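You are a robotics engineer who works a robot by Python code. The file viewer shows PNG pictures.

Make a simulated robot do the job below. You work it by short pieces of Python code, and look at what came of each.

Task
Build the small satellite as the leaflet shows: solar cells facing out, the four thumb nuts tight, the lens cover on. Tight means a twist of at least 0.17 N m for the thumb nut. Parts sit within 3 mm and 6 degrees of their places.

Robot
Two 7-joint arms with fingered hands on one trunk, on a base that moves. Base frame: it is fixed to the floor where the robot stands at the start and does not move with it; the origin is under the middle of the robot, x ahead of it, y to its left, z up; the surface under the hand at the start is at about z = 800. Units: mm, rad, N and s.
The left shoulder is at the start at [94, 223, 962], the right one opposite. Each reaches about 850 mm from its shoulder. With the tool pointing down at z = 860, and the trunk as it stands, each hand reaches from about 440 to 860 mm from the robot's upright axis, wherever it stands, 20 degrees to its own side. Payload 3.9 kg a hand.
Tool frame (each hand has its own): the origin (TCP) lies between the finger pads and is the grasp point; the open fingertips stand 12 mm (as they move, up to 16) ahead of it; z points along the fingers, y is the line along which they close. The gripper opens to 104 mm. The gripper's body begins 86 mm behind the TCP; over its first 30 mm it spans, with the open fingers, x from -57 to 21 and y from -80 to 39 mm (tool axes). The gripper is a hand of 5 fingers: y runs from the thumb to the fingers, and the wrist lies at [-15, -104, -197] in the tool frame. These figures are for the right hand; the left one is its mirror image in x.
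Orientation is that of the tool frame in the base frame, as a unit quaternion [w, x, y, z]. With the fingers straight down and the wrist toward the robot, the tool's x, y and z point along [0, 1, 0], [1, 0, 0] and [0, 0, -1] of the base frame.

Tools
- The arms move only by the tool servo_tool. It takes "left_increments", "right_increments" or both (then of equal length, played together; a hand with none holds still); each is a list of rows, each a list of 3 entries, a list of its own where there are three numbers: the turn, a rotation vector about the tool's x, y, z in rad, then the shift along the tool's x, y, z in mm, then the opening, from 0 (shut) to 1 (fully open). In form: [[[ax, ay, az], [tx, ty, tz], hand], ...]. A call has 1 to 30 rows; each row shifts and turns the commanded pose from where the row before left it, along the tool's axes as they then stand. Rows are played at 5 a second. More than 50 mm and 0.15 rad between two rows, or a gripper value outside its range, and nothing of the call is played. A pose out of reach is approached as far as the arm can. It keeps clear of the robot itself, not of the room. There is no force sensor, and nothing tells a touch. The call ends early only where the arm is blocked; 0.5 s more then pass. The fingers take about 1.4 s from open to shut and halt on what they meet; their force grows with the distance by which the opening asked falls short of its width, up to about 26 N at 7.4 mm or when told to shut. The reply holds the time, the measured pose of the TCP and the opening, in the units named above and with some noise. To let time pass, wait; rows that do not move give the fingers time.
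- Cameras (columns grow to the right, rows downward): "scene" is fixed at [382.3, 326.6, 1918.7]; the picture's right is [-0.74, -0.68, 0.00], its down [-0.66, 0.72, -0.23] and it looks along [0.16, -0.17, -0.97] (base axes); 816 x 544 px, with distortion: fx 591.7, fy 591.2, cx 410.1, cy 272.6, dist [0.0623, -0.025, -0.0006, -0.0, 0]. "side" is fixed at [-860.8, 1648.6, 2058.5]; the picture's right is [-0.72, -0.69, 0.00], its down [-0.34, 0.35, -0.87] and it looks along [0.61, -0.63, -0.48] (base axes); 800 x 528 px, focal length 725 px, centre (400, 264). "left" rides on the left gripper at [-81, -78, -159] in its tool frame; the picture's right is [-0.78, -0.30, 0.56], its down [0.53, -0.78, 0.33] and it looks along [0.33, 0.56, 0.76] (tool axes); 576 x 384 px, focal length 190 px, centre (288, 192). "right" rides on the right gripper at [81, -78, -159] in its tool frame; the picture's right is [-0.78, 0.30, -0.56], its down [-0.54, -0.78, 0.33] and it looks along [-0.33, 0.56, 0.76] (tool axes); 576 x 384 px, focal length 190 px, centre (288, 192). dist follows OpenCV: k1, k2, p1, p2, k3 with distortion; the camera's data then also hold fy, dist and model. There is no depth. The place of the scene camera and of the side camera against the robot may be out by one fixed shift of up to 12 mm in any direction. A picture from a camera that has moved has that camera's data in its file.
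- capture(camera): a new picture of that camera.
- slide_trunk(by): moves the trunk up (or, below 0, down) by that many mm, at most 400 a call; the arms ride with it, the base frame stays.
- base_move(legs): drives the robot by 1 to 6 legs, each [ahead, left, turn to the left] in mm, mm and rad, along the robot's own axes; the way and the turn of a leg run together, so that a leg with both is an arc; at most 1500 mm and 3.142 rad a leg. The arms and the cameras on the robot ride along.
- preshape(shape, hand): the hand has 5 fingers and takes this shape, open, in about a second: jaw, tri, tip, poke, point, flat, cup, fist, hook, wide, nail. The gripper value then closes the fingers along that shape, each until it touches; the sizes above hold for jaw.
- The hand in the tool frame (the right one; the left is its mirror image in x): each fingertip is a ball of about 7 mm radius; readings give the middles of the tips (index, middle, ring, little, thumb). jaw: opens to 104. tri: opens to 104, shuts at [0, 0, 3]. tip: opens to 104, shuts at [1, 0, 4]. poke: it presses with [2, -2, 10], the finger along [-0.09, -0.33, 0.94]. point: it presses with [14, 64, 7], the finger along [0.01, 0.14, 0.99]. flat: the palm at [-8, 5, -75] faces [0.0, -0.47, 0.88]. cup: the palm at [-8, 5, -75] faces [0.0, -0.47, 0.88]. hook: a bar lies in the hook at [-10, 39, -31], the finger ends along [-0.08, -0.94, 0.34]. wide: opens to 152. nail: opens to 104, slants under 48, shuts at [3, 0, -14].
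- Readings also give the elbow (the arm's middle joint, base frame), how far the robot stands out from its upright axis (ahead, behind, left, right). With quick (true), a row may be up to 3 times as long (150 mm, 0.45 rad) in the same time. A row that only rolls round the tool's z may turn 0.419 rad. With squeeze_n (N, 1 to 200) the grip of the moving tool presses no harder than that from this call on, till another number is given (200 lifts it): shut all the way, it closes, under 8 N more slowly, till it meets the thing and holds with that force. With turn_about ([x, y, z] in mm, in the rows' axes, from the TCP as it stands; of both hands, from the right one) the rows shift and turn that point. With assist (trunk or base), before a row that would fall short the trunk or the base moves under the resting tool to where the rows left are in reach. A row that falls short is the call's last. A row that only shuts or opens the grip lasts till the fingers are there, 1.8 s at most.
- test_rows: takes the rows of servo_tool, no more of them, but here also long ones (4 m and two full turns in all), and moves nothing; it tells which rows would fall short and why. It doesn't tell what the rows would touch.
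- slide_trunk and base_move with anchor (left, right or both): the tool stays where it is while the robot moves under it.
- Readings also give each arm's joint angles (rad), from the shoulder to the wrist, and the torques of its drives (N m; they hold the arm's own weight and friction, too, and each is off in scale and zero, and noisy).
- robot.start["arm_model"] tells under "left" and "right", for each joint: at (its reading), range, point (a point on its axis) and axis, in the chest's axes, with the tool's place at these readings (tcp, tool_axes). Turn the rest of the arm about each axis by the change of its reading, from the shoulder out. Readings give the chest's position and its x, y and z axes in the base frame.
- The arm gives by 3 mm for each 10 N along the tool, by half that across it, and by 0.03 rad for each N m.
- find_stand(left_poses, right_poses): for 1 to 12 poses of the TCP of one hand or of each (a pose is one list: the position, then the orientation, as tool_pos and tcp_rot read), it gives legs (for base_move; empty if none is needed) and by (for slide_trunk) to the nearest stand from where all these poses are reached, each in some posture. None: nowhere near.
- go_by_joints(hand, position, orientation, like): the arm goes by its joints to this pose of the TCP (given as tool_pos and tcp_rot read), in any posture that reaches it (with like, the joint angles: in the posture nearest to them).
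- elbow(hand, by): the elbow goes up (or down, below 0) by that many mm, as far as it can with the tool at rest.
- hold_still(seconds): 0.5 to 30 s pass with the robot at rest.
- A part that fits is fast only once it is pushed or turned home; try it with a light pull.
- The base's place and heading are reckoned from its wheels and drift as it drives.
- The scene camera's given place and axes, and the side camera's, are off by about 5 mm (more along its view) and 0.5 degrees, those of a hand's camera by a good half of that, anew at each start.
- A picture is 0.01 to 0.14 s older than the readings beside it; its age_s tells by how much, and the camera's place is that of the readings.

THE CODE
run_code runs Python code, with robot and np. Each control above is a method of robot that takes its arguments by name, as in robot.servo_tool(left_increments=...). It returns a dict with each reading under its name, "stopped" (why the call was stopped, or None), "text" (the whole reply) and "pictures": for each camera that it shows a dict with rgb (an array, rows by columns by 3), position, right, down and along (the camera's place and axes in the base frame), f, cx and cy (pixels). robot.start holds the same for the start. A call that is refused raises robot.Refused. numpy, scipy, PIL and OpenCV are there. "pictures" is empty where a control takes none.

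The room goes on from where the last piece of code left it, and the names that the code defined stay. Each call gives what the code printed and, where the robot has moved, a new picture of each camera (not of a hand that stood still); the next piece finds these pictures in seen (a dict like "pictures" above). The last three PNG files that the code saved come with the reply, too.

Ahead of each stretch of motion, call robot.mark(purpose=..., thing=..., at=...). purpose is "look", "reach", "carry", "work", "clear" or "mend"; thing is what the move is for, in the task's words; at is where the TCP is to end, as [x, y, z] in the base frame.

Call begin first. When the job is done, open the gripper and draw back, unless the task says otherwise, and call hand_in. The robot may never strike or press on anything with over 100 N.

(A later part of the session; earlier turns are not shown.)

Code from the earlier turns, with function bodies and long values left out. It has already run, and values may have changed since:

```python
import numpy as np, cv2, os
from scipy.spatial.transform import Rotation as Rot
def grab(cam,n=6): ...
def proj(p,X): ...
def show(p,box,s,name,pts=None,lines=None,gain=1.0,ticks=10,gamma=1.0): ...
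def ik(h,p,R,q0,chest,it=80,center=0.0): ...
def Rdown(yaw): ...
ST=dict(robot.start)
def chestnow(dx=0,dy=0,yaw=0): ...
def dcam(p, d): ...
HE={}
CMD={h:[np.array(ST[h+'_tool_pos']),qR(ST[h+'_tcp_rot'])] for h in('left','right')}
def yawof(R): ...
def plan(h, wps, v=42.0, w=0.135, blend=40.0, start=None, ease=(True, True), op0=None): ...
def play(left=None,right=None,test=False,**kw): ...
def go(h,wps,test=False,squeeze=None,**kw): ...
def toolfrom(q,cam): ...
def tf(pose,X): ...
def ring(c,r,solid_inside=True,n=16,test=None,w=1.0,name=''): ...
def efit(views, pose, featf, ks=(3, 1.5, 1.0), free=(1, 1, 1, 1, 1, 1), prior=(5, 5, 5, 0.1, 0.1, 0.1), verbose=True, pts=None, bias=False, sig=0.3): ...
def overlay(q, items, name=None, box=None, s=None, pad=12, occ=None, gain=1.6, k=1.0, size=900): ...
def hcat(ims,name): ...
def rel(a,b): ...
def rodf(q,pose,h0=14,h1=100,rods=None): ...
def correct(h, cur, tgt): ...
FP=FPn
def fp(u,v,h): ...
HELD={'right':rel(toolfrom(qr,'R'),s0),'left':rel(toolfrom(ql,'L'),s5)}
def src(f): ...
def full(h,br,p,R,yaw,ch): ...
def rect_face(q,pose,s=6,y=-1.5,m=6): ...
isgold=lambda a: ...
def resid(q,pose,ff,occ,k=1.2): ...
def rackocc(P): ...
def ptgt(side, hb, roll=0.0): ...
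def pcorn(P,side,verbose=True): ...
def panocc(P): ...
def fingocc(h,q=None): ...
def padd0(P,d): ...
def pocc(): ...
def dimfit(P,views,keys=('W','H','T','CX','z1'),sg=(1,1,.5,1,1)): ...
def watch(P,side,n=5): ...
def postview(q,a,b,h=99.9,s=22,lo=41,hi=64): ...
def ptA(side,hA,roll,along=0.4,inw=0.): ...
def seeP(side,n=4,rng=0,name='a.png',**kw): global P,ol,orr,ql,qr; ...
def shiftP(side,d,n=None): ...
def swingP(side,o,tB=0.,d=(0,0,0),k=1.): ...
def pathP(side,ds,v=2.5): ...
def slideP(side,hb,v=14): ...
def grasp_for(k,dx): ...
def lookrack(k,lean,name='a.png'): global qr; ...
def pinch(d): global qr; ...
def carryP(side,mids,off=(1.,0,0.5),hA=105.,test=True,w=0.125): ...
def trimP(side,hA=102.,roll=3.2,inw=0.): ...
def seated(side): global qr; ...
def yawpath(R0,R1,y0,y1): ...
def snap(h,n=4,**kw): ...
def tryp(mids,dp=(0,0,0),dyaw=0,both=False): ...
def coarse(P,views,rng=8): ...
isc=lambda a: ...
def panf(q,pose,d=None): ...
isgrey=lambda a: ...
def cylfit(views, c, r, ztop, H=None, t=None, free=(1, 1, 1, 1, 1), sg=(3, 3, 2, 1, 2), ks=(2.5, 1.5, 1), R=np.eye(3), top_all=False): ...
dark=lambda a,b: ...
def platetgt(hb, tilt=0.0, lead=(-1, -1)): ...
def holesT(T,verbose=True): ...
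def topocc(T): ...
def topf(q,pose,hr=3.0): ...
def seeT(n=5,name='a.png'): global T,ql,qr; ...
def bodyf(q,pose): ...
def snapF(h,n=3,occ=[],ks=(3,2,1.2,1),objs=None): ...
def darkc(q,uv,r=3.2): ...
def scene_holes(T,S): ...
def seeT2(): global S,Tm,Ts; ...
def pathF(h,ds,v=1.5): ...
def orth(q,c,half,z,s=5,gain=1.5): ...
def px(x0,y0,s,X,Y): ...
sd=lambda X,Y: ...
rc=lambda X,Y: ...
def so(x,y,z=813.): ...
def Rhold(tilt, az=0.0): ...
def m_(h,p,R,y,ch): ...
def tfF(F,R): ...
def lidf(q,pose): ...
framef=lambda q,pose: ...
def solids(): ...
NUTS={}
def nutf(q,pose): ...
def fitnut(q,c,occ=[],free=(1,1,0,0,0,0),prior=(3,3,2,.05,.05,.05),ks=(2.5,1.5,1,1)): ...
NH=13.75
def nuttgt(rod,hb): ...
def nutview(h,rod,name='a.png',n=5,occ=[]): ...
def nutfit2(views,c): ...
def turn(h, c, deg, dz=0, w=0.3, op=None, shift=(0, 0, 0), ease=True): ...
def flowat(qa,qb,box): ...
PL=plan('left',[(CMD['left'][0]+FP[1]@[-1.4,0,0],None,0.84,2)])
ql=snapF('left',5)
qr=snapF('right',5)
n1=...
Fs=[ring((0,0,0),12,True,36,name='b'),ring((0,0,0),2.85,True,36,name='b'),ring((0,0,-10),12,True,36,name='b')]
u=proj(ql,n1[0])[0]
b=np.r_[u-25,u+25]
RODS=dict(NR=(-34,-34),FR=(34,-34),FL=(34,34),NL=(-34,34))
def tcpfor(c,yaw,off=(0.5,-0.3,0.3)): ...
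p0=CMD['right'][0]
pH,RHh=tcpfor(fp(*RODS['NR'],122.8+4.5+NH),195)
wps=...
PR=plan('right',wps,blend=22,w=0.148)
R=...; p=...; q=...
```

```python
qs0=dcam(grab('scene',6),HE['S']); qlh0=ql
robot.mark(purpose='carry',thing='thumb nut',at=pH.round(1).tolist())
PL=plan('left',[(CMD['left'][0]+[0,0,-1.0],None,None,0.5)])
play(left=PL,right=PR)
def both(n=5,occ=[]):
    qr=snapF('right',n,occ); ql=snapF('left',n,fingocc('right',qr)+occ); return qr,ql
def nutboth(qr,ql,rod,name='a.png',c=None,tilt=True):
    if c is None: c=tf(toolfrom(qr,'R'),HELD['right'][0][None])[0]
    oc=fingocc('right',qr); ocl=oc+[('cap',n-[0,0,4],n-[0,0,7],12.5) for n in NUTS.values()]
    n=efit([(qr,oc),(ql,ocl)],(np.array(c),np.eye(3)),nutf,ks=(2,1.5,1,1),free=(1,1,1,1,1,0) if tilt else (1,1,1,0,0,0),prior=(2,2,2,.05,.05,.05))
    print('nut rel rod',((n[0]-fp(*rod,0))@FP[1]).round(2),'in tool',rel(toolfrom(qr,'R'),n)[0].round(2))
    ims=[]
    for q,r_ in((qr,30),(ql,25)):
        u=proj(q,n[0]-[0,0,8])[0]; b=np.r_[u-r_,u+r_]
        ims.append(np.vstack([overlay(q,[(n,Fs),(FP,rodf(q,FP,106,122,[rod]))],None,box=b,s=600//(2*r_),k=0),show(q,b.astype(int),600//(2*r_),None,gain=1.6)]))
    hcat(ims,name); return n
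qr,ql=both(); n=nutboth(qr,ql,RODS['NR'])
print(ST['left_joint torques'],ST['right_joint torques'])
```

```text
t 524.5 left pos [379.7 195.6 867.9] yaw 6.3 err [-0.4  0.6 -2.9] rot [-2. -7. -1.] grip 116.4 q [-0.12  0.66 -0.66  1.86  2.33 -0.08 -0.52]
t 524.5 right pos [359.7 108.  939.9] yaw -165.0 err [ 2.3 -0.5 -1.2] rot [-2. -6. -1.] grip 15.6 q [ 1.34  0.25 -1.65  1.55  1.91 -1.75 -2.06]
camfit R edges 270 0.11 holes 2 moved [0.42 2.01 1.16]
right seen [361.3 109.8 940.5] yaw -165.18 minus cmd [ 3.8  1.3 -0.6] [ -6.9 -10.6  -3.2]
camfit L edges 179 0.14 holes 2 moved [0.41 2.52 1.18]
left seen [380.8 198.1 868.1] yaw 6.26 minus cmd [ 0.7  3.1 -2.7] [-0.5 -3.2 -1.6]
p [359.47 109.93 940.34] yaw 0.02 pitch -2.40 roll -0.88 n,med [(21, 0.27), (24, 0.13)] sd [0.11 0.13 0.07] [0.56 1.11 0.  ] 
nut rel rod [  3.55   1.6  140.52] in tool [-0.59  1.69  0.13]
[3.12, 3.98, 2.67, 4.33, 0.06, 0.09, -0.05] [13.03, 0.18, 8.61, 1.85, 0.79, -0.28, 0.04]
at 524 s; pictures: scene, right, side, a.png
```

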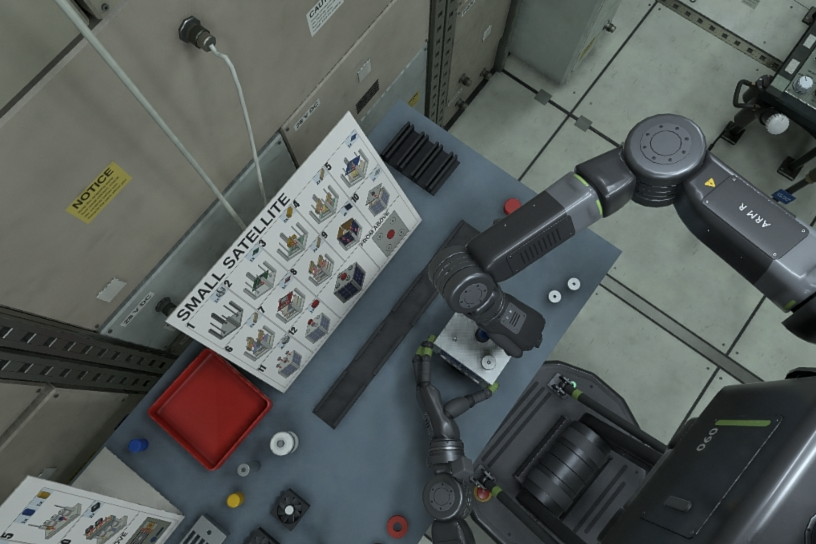

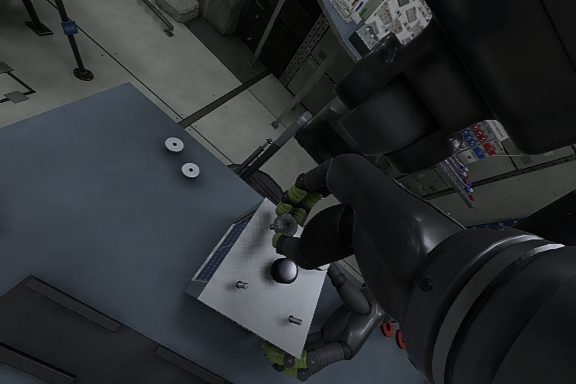

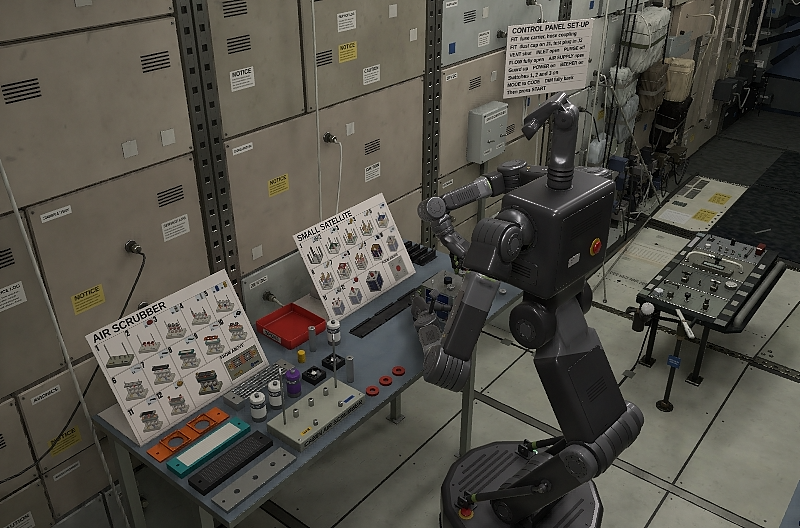

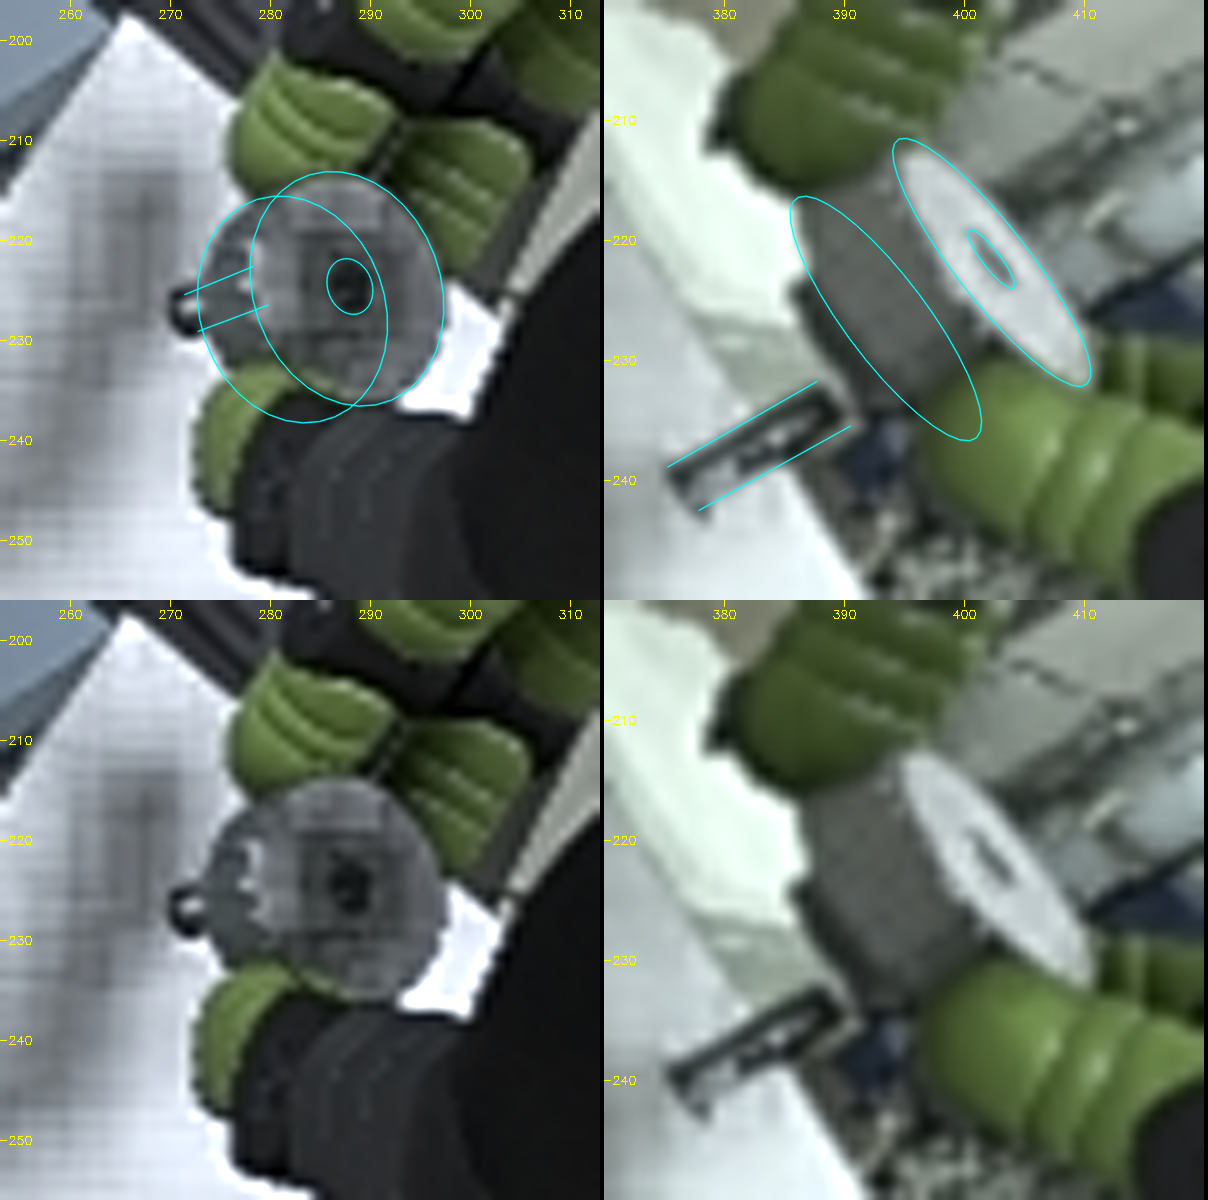

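```python
def alignnut(n,rod,hb,k=0.75):
    rv=Rot.from_matrix(n[1]).as_rotvec(); cur=(n[0],Rot.from_rotvec([rv[0]*k,rv[1]*k,0]).as_matrix())
    return correct('right',cur,(nuttgt(rod,hb),np.eye(3)))
p,R=alignnut(n,RODS['NR'],124.8)
go('right',[(p,R,None,2.5)])
qr,ql=both(); n=nutboth(qr,ql,RODS['NR'])
```

```text
t 525.3 right pos [355.5 106.4 940.2] yaw -165.2 err [ 1.4 -0.1  1.1] rot [-0. -7. -4.] grip 15.6 q [ 1.33  0.26 -1.64  1.55  1.92 -1.76 -2.08]
camfit R edges 271 0.16 holes 2 moved [-0.68  1.63  1.84]
right seen [357.7 108.6 940.3] yaw -165.26 minus cmd [3.6 2.  1.1] [ -4.6 -17.4  -4.6]
camfit L edges 175 0.13 holes 2 moved [0.4  2.43 1.07]
left seen [381. 198. 868.] yaw 6.29 minus cmd [ 0.9  3.  -2.8] [-0.9 -2.6 -1.1]
p [355.85 108.78 940.3 ] yaw 0.00 pitch -1.19 roll -0.34 n,med [(21, 0.16), (22, 0.17)] sd [0.13 0.12 0.08] [0.63 1.11 0.  ] 
nut rel rod [ -0.17   0.85 140.48] in tool [-0.67  1.76 -0.01]
at 525 s; pictures: scene, right, side, a.png
```

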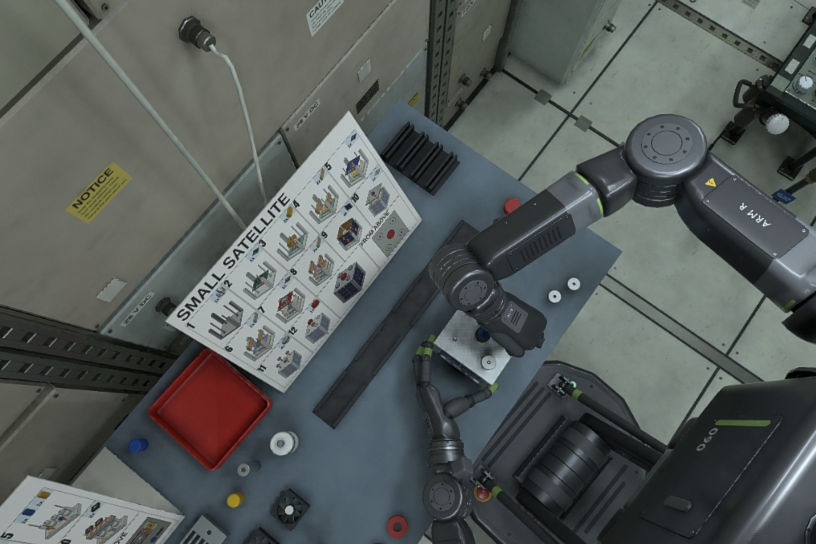

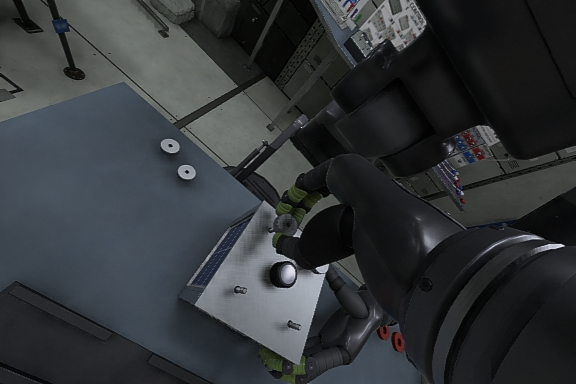

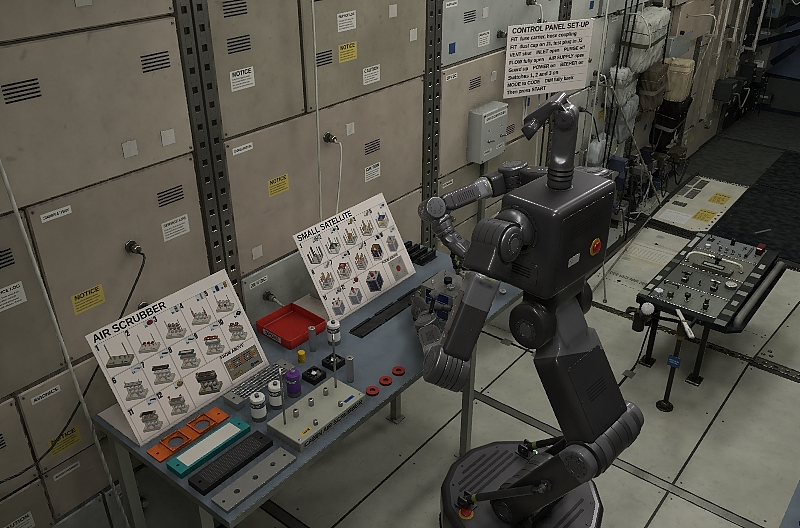

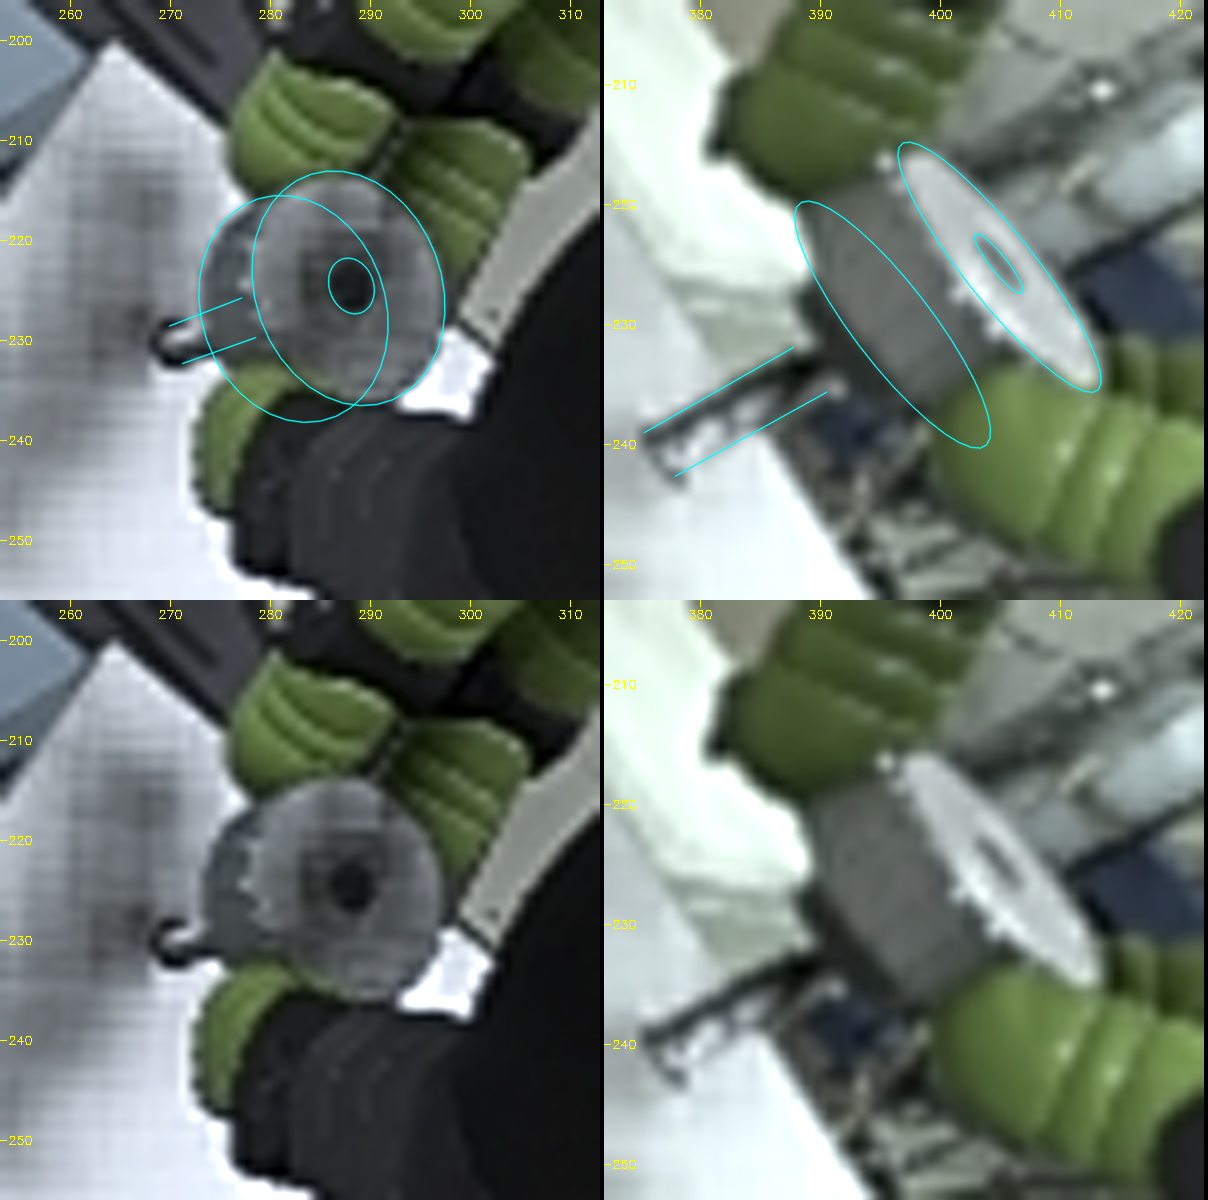

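```python
pathF('right',[(-0.05,-0.75,-2.5),(-0.05,-0.75,-8)],v=2.2)
qr,ql=both(); n=nutboth(qr,ql,RODS['NR']); print(ST['right_joint torques'])
```

```text
t 527.7 right pos [355.7 106.1 927.4] yaw -165.2 err [ 1.6  0.3 -3.7] rot [-0. -7. -4.] grip 15.4 q [ 1.31  0.26 -1.65  1.54  1.9  -1.74 -2.09]
camfit R edges 272 0.14 holes 2 moved [0.5  1.29 1.85]
right seen [357.2 107.6 929.3] yaw -165.17 minus cmd [ 3.1  1.8 -1.9] [ -4.7 -13.1  -3. ]
camfit L edges 167 0.13 holes 2 moved [0.27 2.58 1.17]
left seen [381.3 198.5 868.2] yaw 6.45 minus cmd [ 1.2  3.5 -2.6] [-2.1 -0.6  1.8]
p [356.03 107.49 929.42] yaw 0.01 pitch 0.54 roll 1.35 n,med [(20, 0.14), (20, 0.12)] sd [0.12 0.11 0.08] [0.58 1.08 0.  ] 
nut rel rod [ -0.14  -0.44 129.6 ] in tool [-0.23  1.13 -0.13]
[11.88, -0.25, 7.3, 1.63, 0.55, -0.52, 0.05]
at 528 s; pictures: scene, right, side, a.png
```

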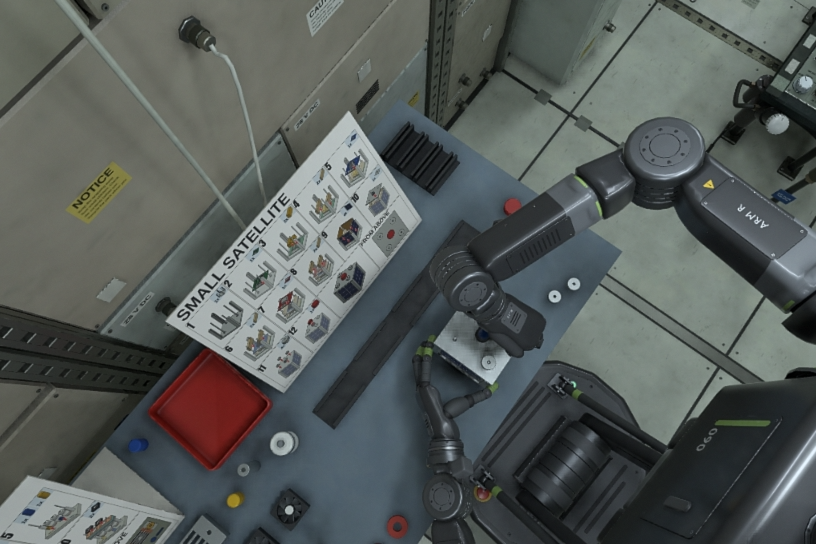

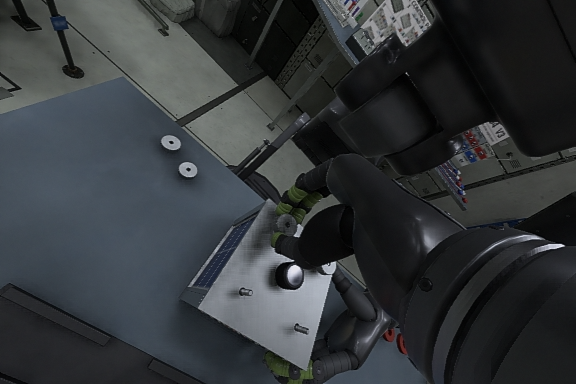

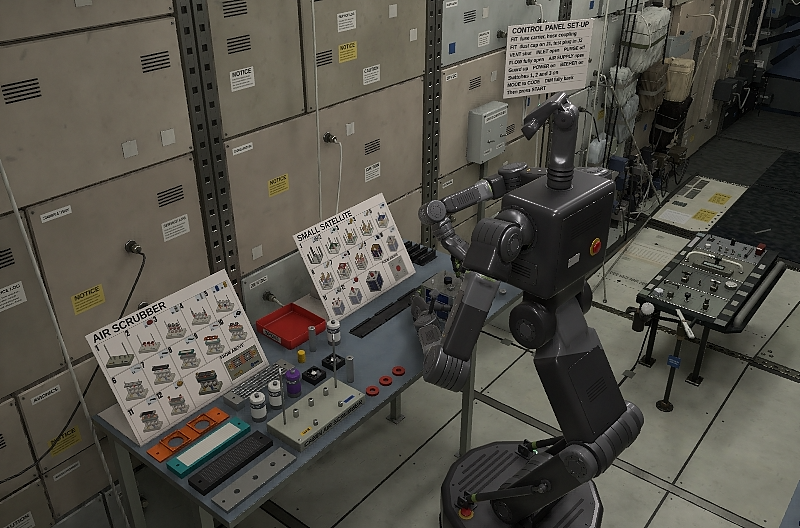

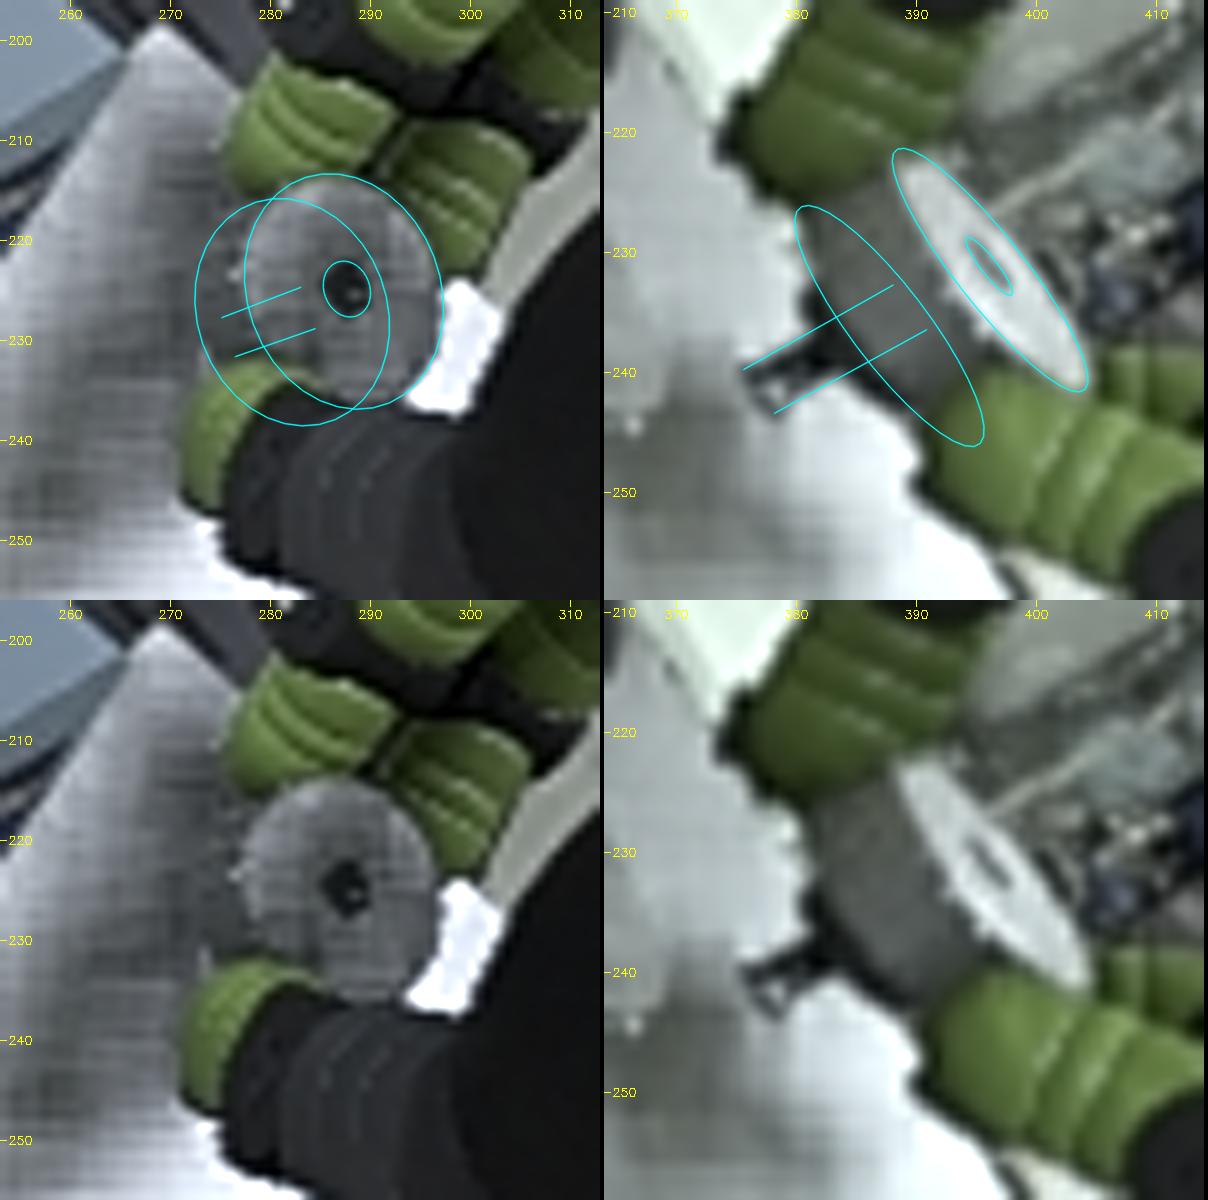

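```python
pathF('right',[(0.05,0.3,-5.8)],v=2.2)
qr,ql=both(); n=nutboth(qr,ql,RODS['NR']); print(ST['right_joint torques'])
hn=(n[0][2]-FP[0][2])
if hn<126:
    HELD['right']=(rel(toolfrom(qr,'R'),n)[0],np.eye(3))
    robot.mark(purpose='work',thing='thumb nut',at=fp(*RODS['NR'],123.5).round(1).tolist())
    c=CMD['right'][0]+CMD['right'][1]@HELD['right'][0]
    play(right=turn('right',c,-170,dz=-1.3,w=0.145,shift=(2.0,1.6,0)))
    qr,ql=both(); n=nutboth(qr,ql,RODS['NR'],'b.png'); print(ST['right_joint torques'])
```

```text
t 529.0 right pos [356.  105.7 922.4] yaw -165.2 err [ 1.9 -0.4 -2.9] rot [-0. -7. -4.] grip 16.6 q [ 1.3   0.26 -1.66  1.53  1.89 -1.74 -2.1 ]
camfit R edges 271 0.16 holes 2 moved [0.52 1.92 2.11]
right seen [357.4 107.8 923.8] yaw -165.18 minus cmd [ 3.2  1.7 -1.5] [ -6.3 -15.3  -3.2]
camfit L edges 155 0.13 holes 2 moved [0.52 3.06 1.4 ]
left seen [381.2 198.8 868.3] yaw 6.41 minus cmd [ 1.1  3.8 -2.5] [-1.8 -0.6  1.1]
p [356.13 108.44 924.14] yaw 0.00 pitch -0.06 roll -0.30 n,med [(16, 0.11), (26, 0.12)] sd [0.11 0.11 0.07] [0.68 1.05 0.  ] 
nut rel rod [  0.07   0.49 124.33] in tool [-0.95  1.04 -0.29]
[11.66, -0.01, 6.33, 1.6, 0.53, -0.65, 0.08]
t 533.8 right pos [355.4 107.6 922.7] yaw 25.2 err [ 1.8 -1.2 -1.3] rot [ 1. -4.  3.] grip 16.5 q [ 0.84  0.63 -1.43  2.35  0.3  -1.48  1.14]
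camfit R edges 198 0.12 holes 2 moved [-0.02  1.03  1.81]
right seen [354.2 108.  925.1] yaw 25.12 minus cmd [ 0.6 -0.8  1.1] [ 4.9 -5.2  1.8]
camfit L edges 161 0.13 holes 2 moved [0.68 2.16 0.39]
left seen [381.1 198.4 868.8] yaw 6.42 minus cmd [ 1.   3.4 -2. ] [-1.5 -2.4  1.2]
p [356.58 107.48 923.4 ] yaw 0.03 pitch -2.04 roll -1.89 n,med [(16, 0.07), (18, 0.13)] sd [0.15 0.12 0.14] [0.92 1.25 0.  ] 
nut rel rod [  0.41  -0.52 123.59] in tool [-1.46  1.91  1.78]
[8.95, 0.72, 6.82, 4.5, -0.92, 0.38, 0.03]
at 534 s; pictures: scene, right, side, a.png, b.png
```

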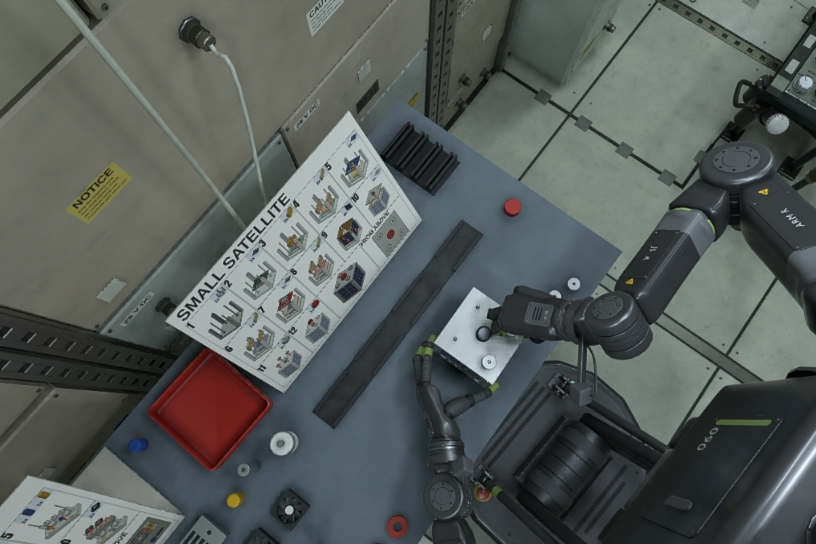

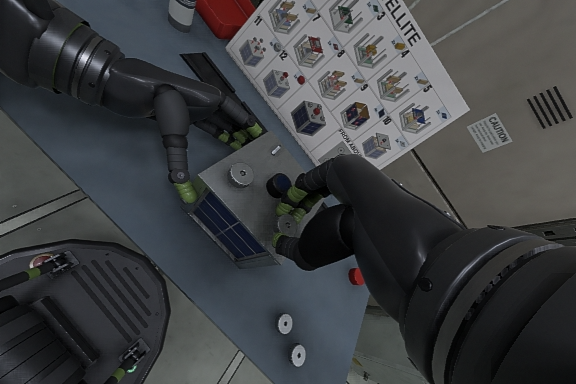

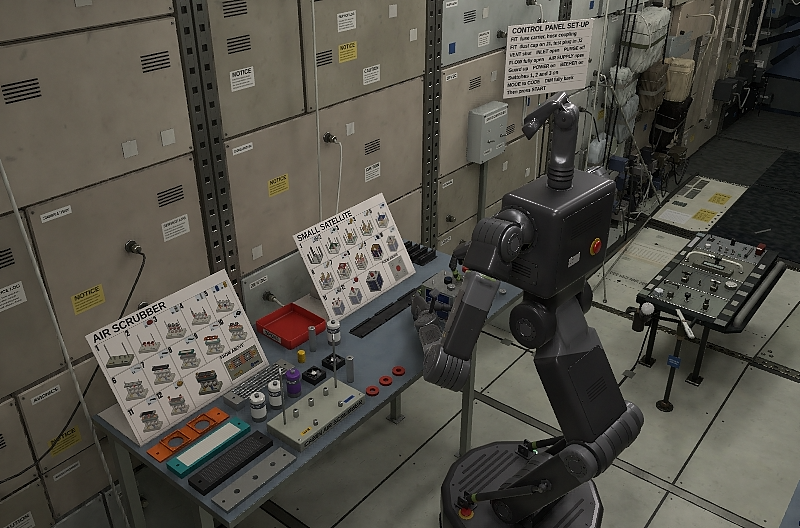

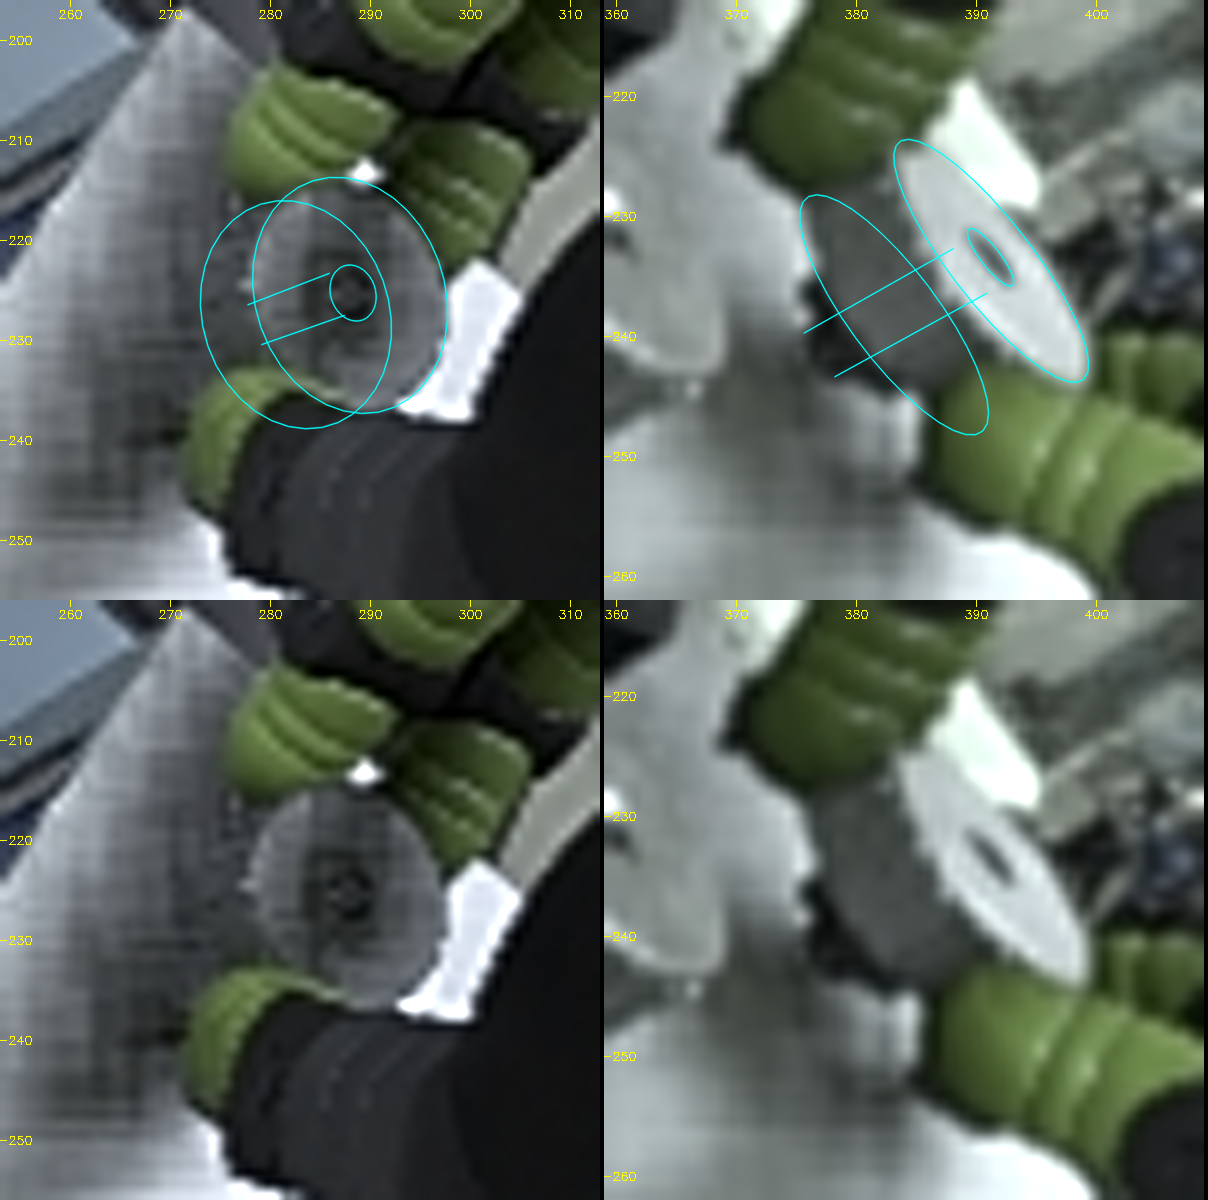

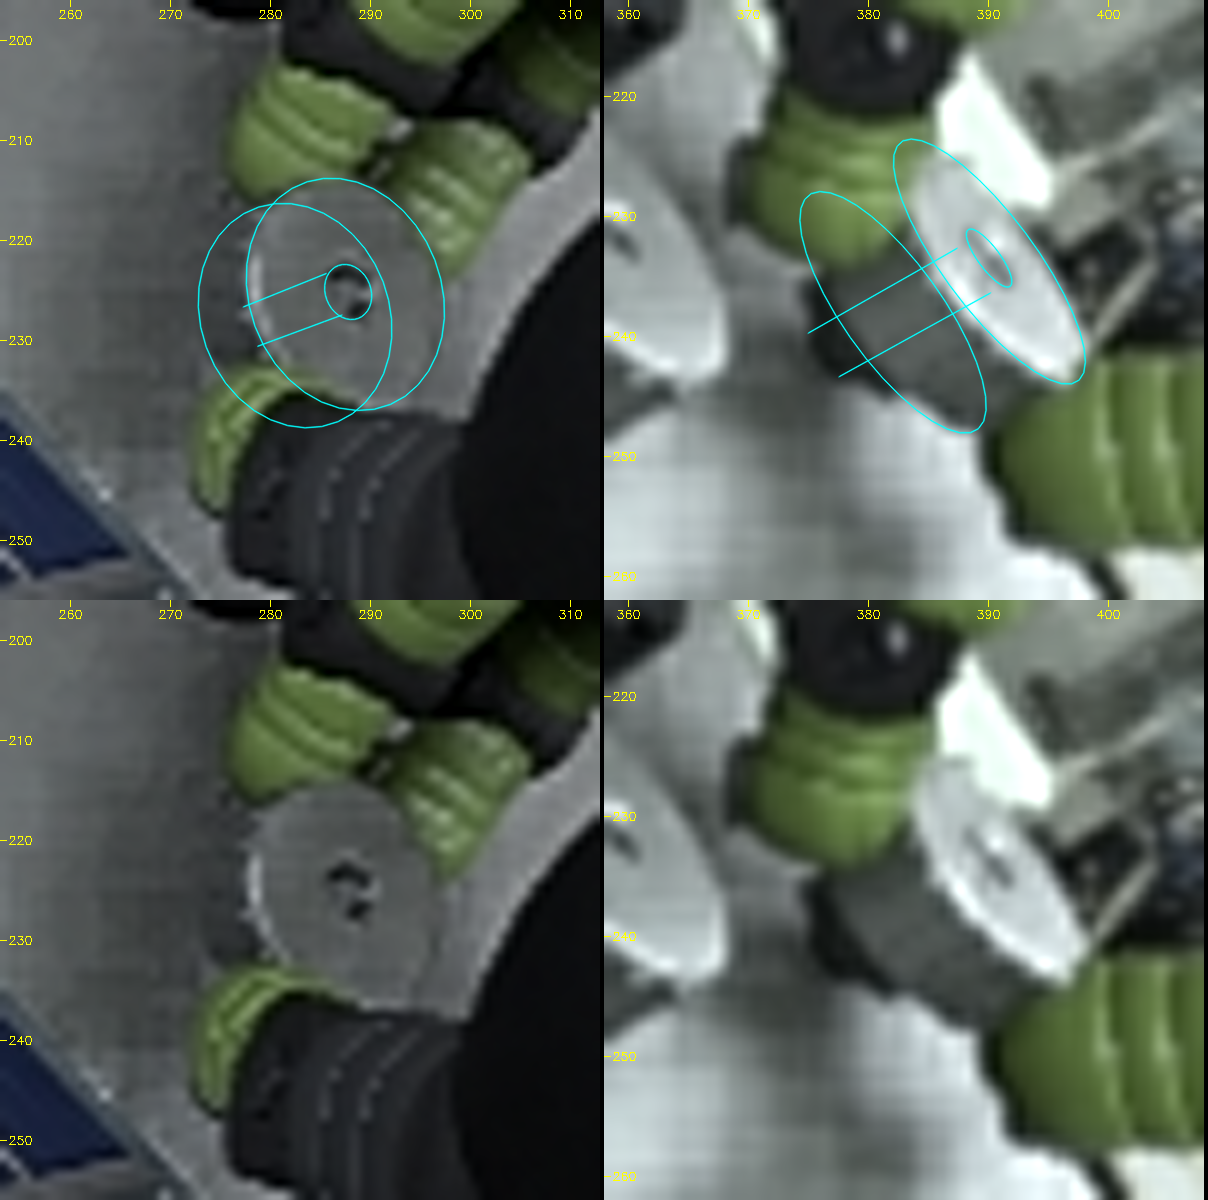

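```python
OFFY={'NR':{195:np.array([3.2,1.7,-1.0]),25:np.array([0.6,-0.8,1.0])}}
NIT=np.array([-0.5,1.5,0.])
def offy(k,y):
    ys=sorted(OFFY[k]); A=np.array([OFFY[k][a] for a in ys]); return np.array([np.interp(y,ys,A[:,i]) for i in range(3)])
def posey(k,y,h):
    R=Rdown(y); return fp(*RODS[k],h)-R@NIT-offy(k,y),R
def prof(N):
    g=np.linspace(0,N,N*50+1); vel=np.minimum(1,np.minimum(g,N-g)/1.5)+1e-6; s=np.r_[0,np.cumsum((vel[1:]+vel[:-1])/2)]; return (s/s[-1])[50::50]
def sweep(k,y0,y1,h0,h1,op,w):
    N=int(np.ceil(abs(np.radians(y1-y0))/w+1.5)); d0=CMD['right'][0]-posey(k,y0,h0)[0]
    return [(posey(k,y0+f*(y1-y0),h0+f*(h1-h0))[0]+d0*max(0,1-4*f),Rdown(y0+f*(y1-y0)),op) for f in prof(N)]
def back(k,y0,y1,h,w=0.22,op=0.30):
    P=[(CMD['right'][0],CMD['right'][1],op)]+sweep(k,y0,y1,h,h,op,w)
    try: return play(right=P)
    except robot.Refused as e:
        print('refused',e); return play(right=[(CMD['right'][0],CMD['right'][1],op)]+sweep(k,y0,y1,h,h,op,0.146))
robot.mark(purpose='work',thing='thumb nut',at=fp(*RODS['NR'],123.5).round(1).tolist())
back('NR',25,195,123.6)
qr,ql=both(); n=nutboth(qr,ql,RODS['NR'],c=fp(*RODS['NR'],123.6),tilt=False); print(ST['right_joint torques'],ST['right_fingertips'])
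```

```text
t 538.5 right pos [356.  105.4 922. ] yaw -164.7 err [ 1.5 -0.8 -2.4] rot [ 0. -3.  5.] grip 32.1 q [ 1.32  0.26 -1.67  1.55  1.88 -1.73 -2.08]
camfit R edges 269 0.13 holes 2 moved [3.05 0.64 0.09]
right seen [358.3 107.1 922.4] yaw -164.44 minus cmd [ 3.8  0.9 -2. ] [1.1 4.2 9.7]
camfit L edges 141 0.12 holes 2 moved [0.55 1.34 1.61]
left seen [381.  198.2 869.1] yaw 6.41 minus cmd [ 0.9  3.2 -1.7] [ 1.1 -0.5  1. ]
p [356.85 107.19 923.77] yaw 0.00 pitch 0.00 roll 0.00 n,med [(39, 0.35), (46, 0.28)] sd [0.11 0.1  0.07] [0. 0. 0.] 
nut rel rod [  0.65  -0.83 123.95] in tool [-0.48  1.37 -1.35]
[12.82, -0.15, 8.56, 2.21, 0.74, -0.22, 0.02] [[8.4, 21.8, 4.2], [-8.9, 23.5, 4.6], [-25.3, -7.0, -54.9], [-35.8, -7.3, -61.7], [0.3, -23.2, 3.2]]
at 538 s; pictures: scene, right, side, a.png
```

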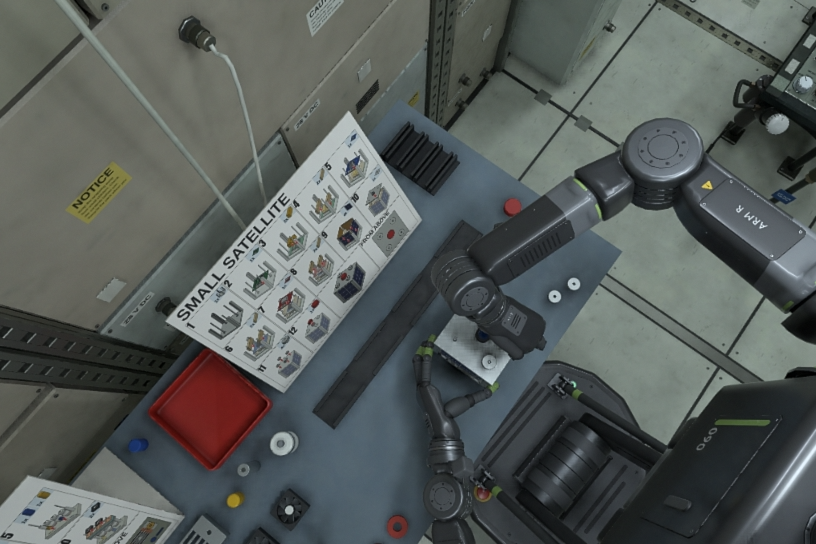

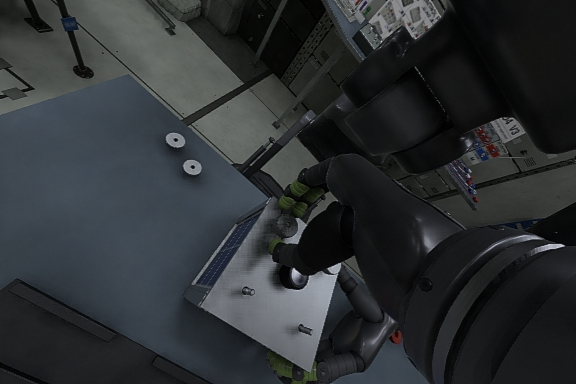

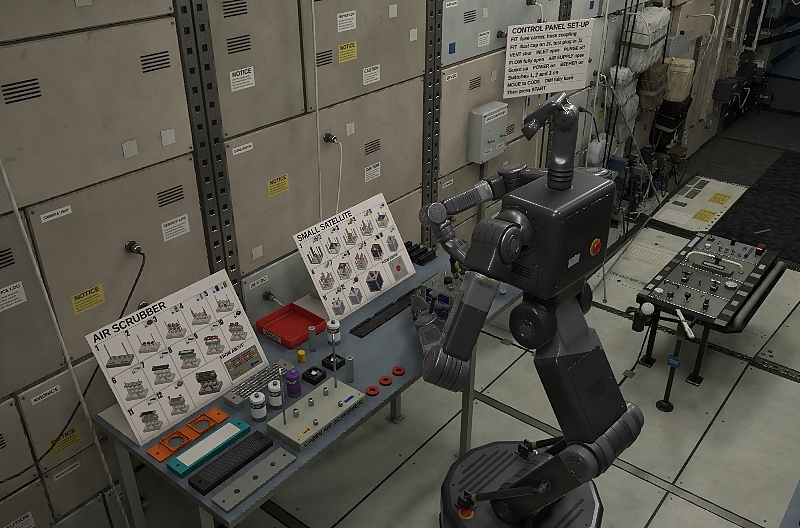

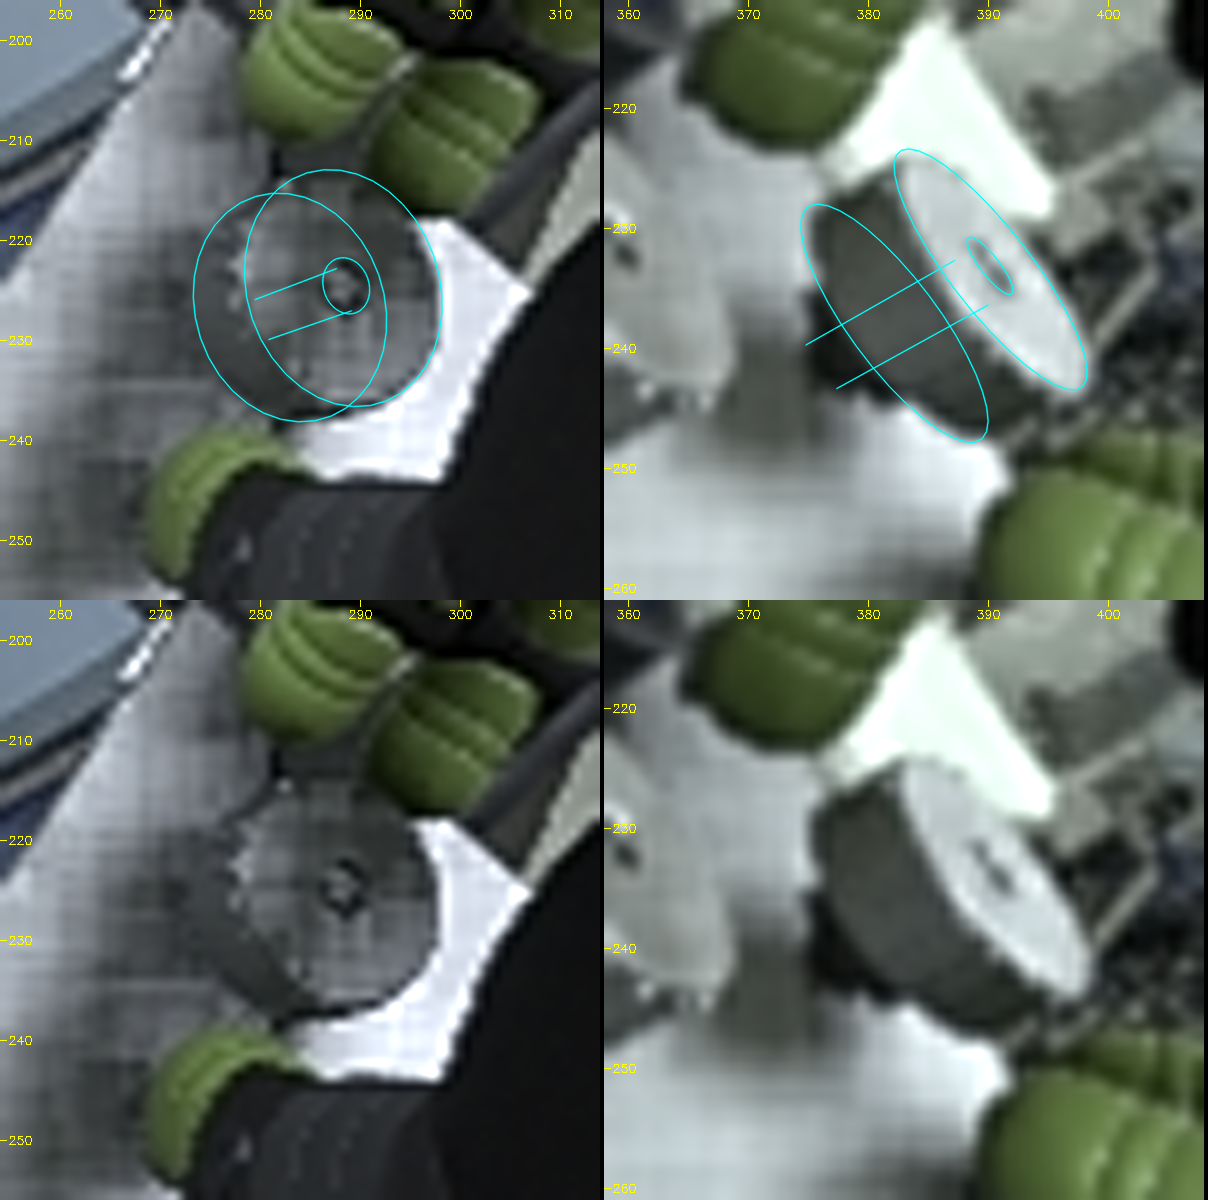

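```python
def stroke(k,y0,y1,h0,h1,sq=14,w=0.2):
    P=[(CMD['right'][0],CMD['right'][1],0.)]+sweep(k,y0,y1,h0,h1,0.,w)
    return play(right=P,squeeze_n=sq)
def chk(k,h,name='a.png'):
    qr,ql=both(); n=nutboth(qr,ql,RODS[k],name,c=fp(*RODS[k],h),tilt=False); print('tq',ST['right_joint torques'],ST['left_joint torques'],ST['right_fingertips']); return qr,ql,n[0][2]-FP[0][2]
stroke('NR',195,25,123.6,122.5)
qr,ql,hn=chk('NR',122.6)
```

```text
t 543.0 right pos [354.5 107.3 921.2] yaw 24.9 err [ 0.6 -1.3 -0.1] rot [ 7. -4. -2.] grip 16.5 q [ 0.88  0.64 -1.46  2.33  0.36 -1.46  1.18]
camfit R edges 178 0.09 holes 2 moved [-0.42  0.67 -0.24]
right seen [355.1 108.7 921.4] yaw 24.83 minus cmd [1.2 0.1 0.1] [ 3.3 -9.4 -2.9]
camfit L edges 167 0.14 holes 2 moved [-0.63  0.62  0.27]
left seen [380.3 197.2 868.6] yaw 6.62 minus cmd [ 0.2  2.2 -2.2] [-0.9 -1.9  4.7]
p [355.54 107.76 923.36] yaw 0.00 pitch 0.00 roll 0.00 n,med [(21, 0.18), (25, 0.25)] sd [0.12 0.12 0.1 ] [0. 0. 0.] 
nut rel rod [ -0.6   -0.13 123.55] in tool [-1.05  0.01 -1.92]
tq [8.17, 1.15, 5.94, 3.39, -0.62, 0.11, 0.02] [3.36, 4.17, 2.17, 6.44, 0.06, -0.86, -0.07] [[9.0, 12.8, 4.1], [-9.1, 14.0, 4.0], [-25.1, -4.4, -65.2], [-37.1, -5.9, -70.5], [0.2, -16.9, 1.9]]
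at 543 s; pictures: scene, right, side, a.png
```

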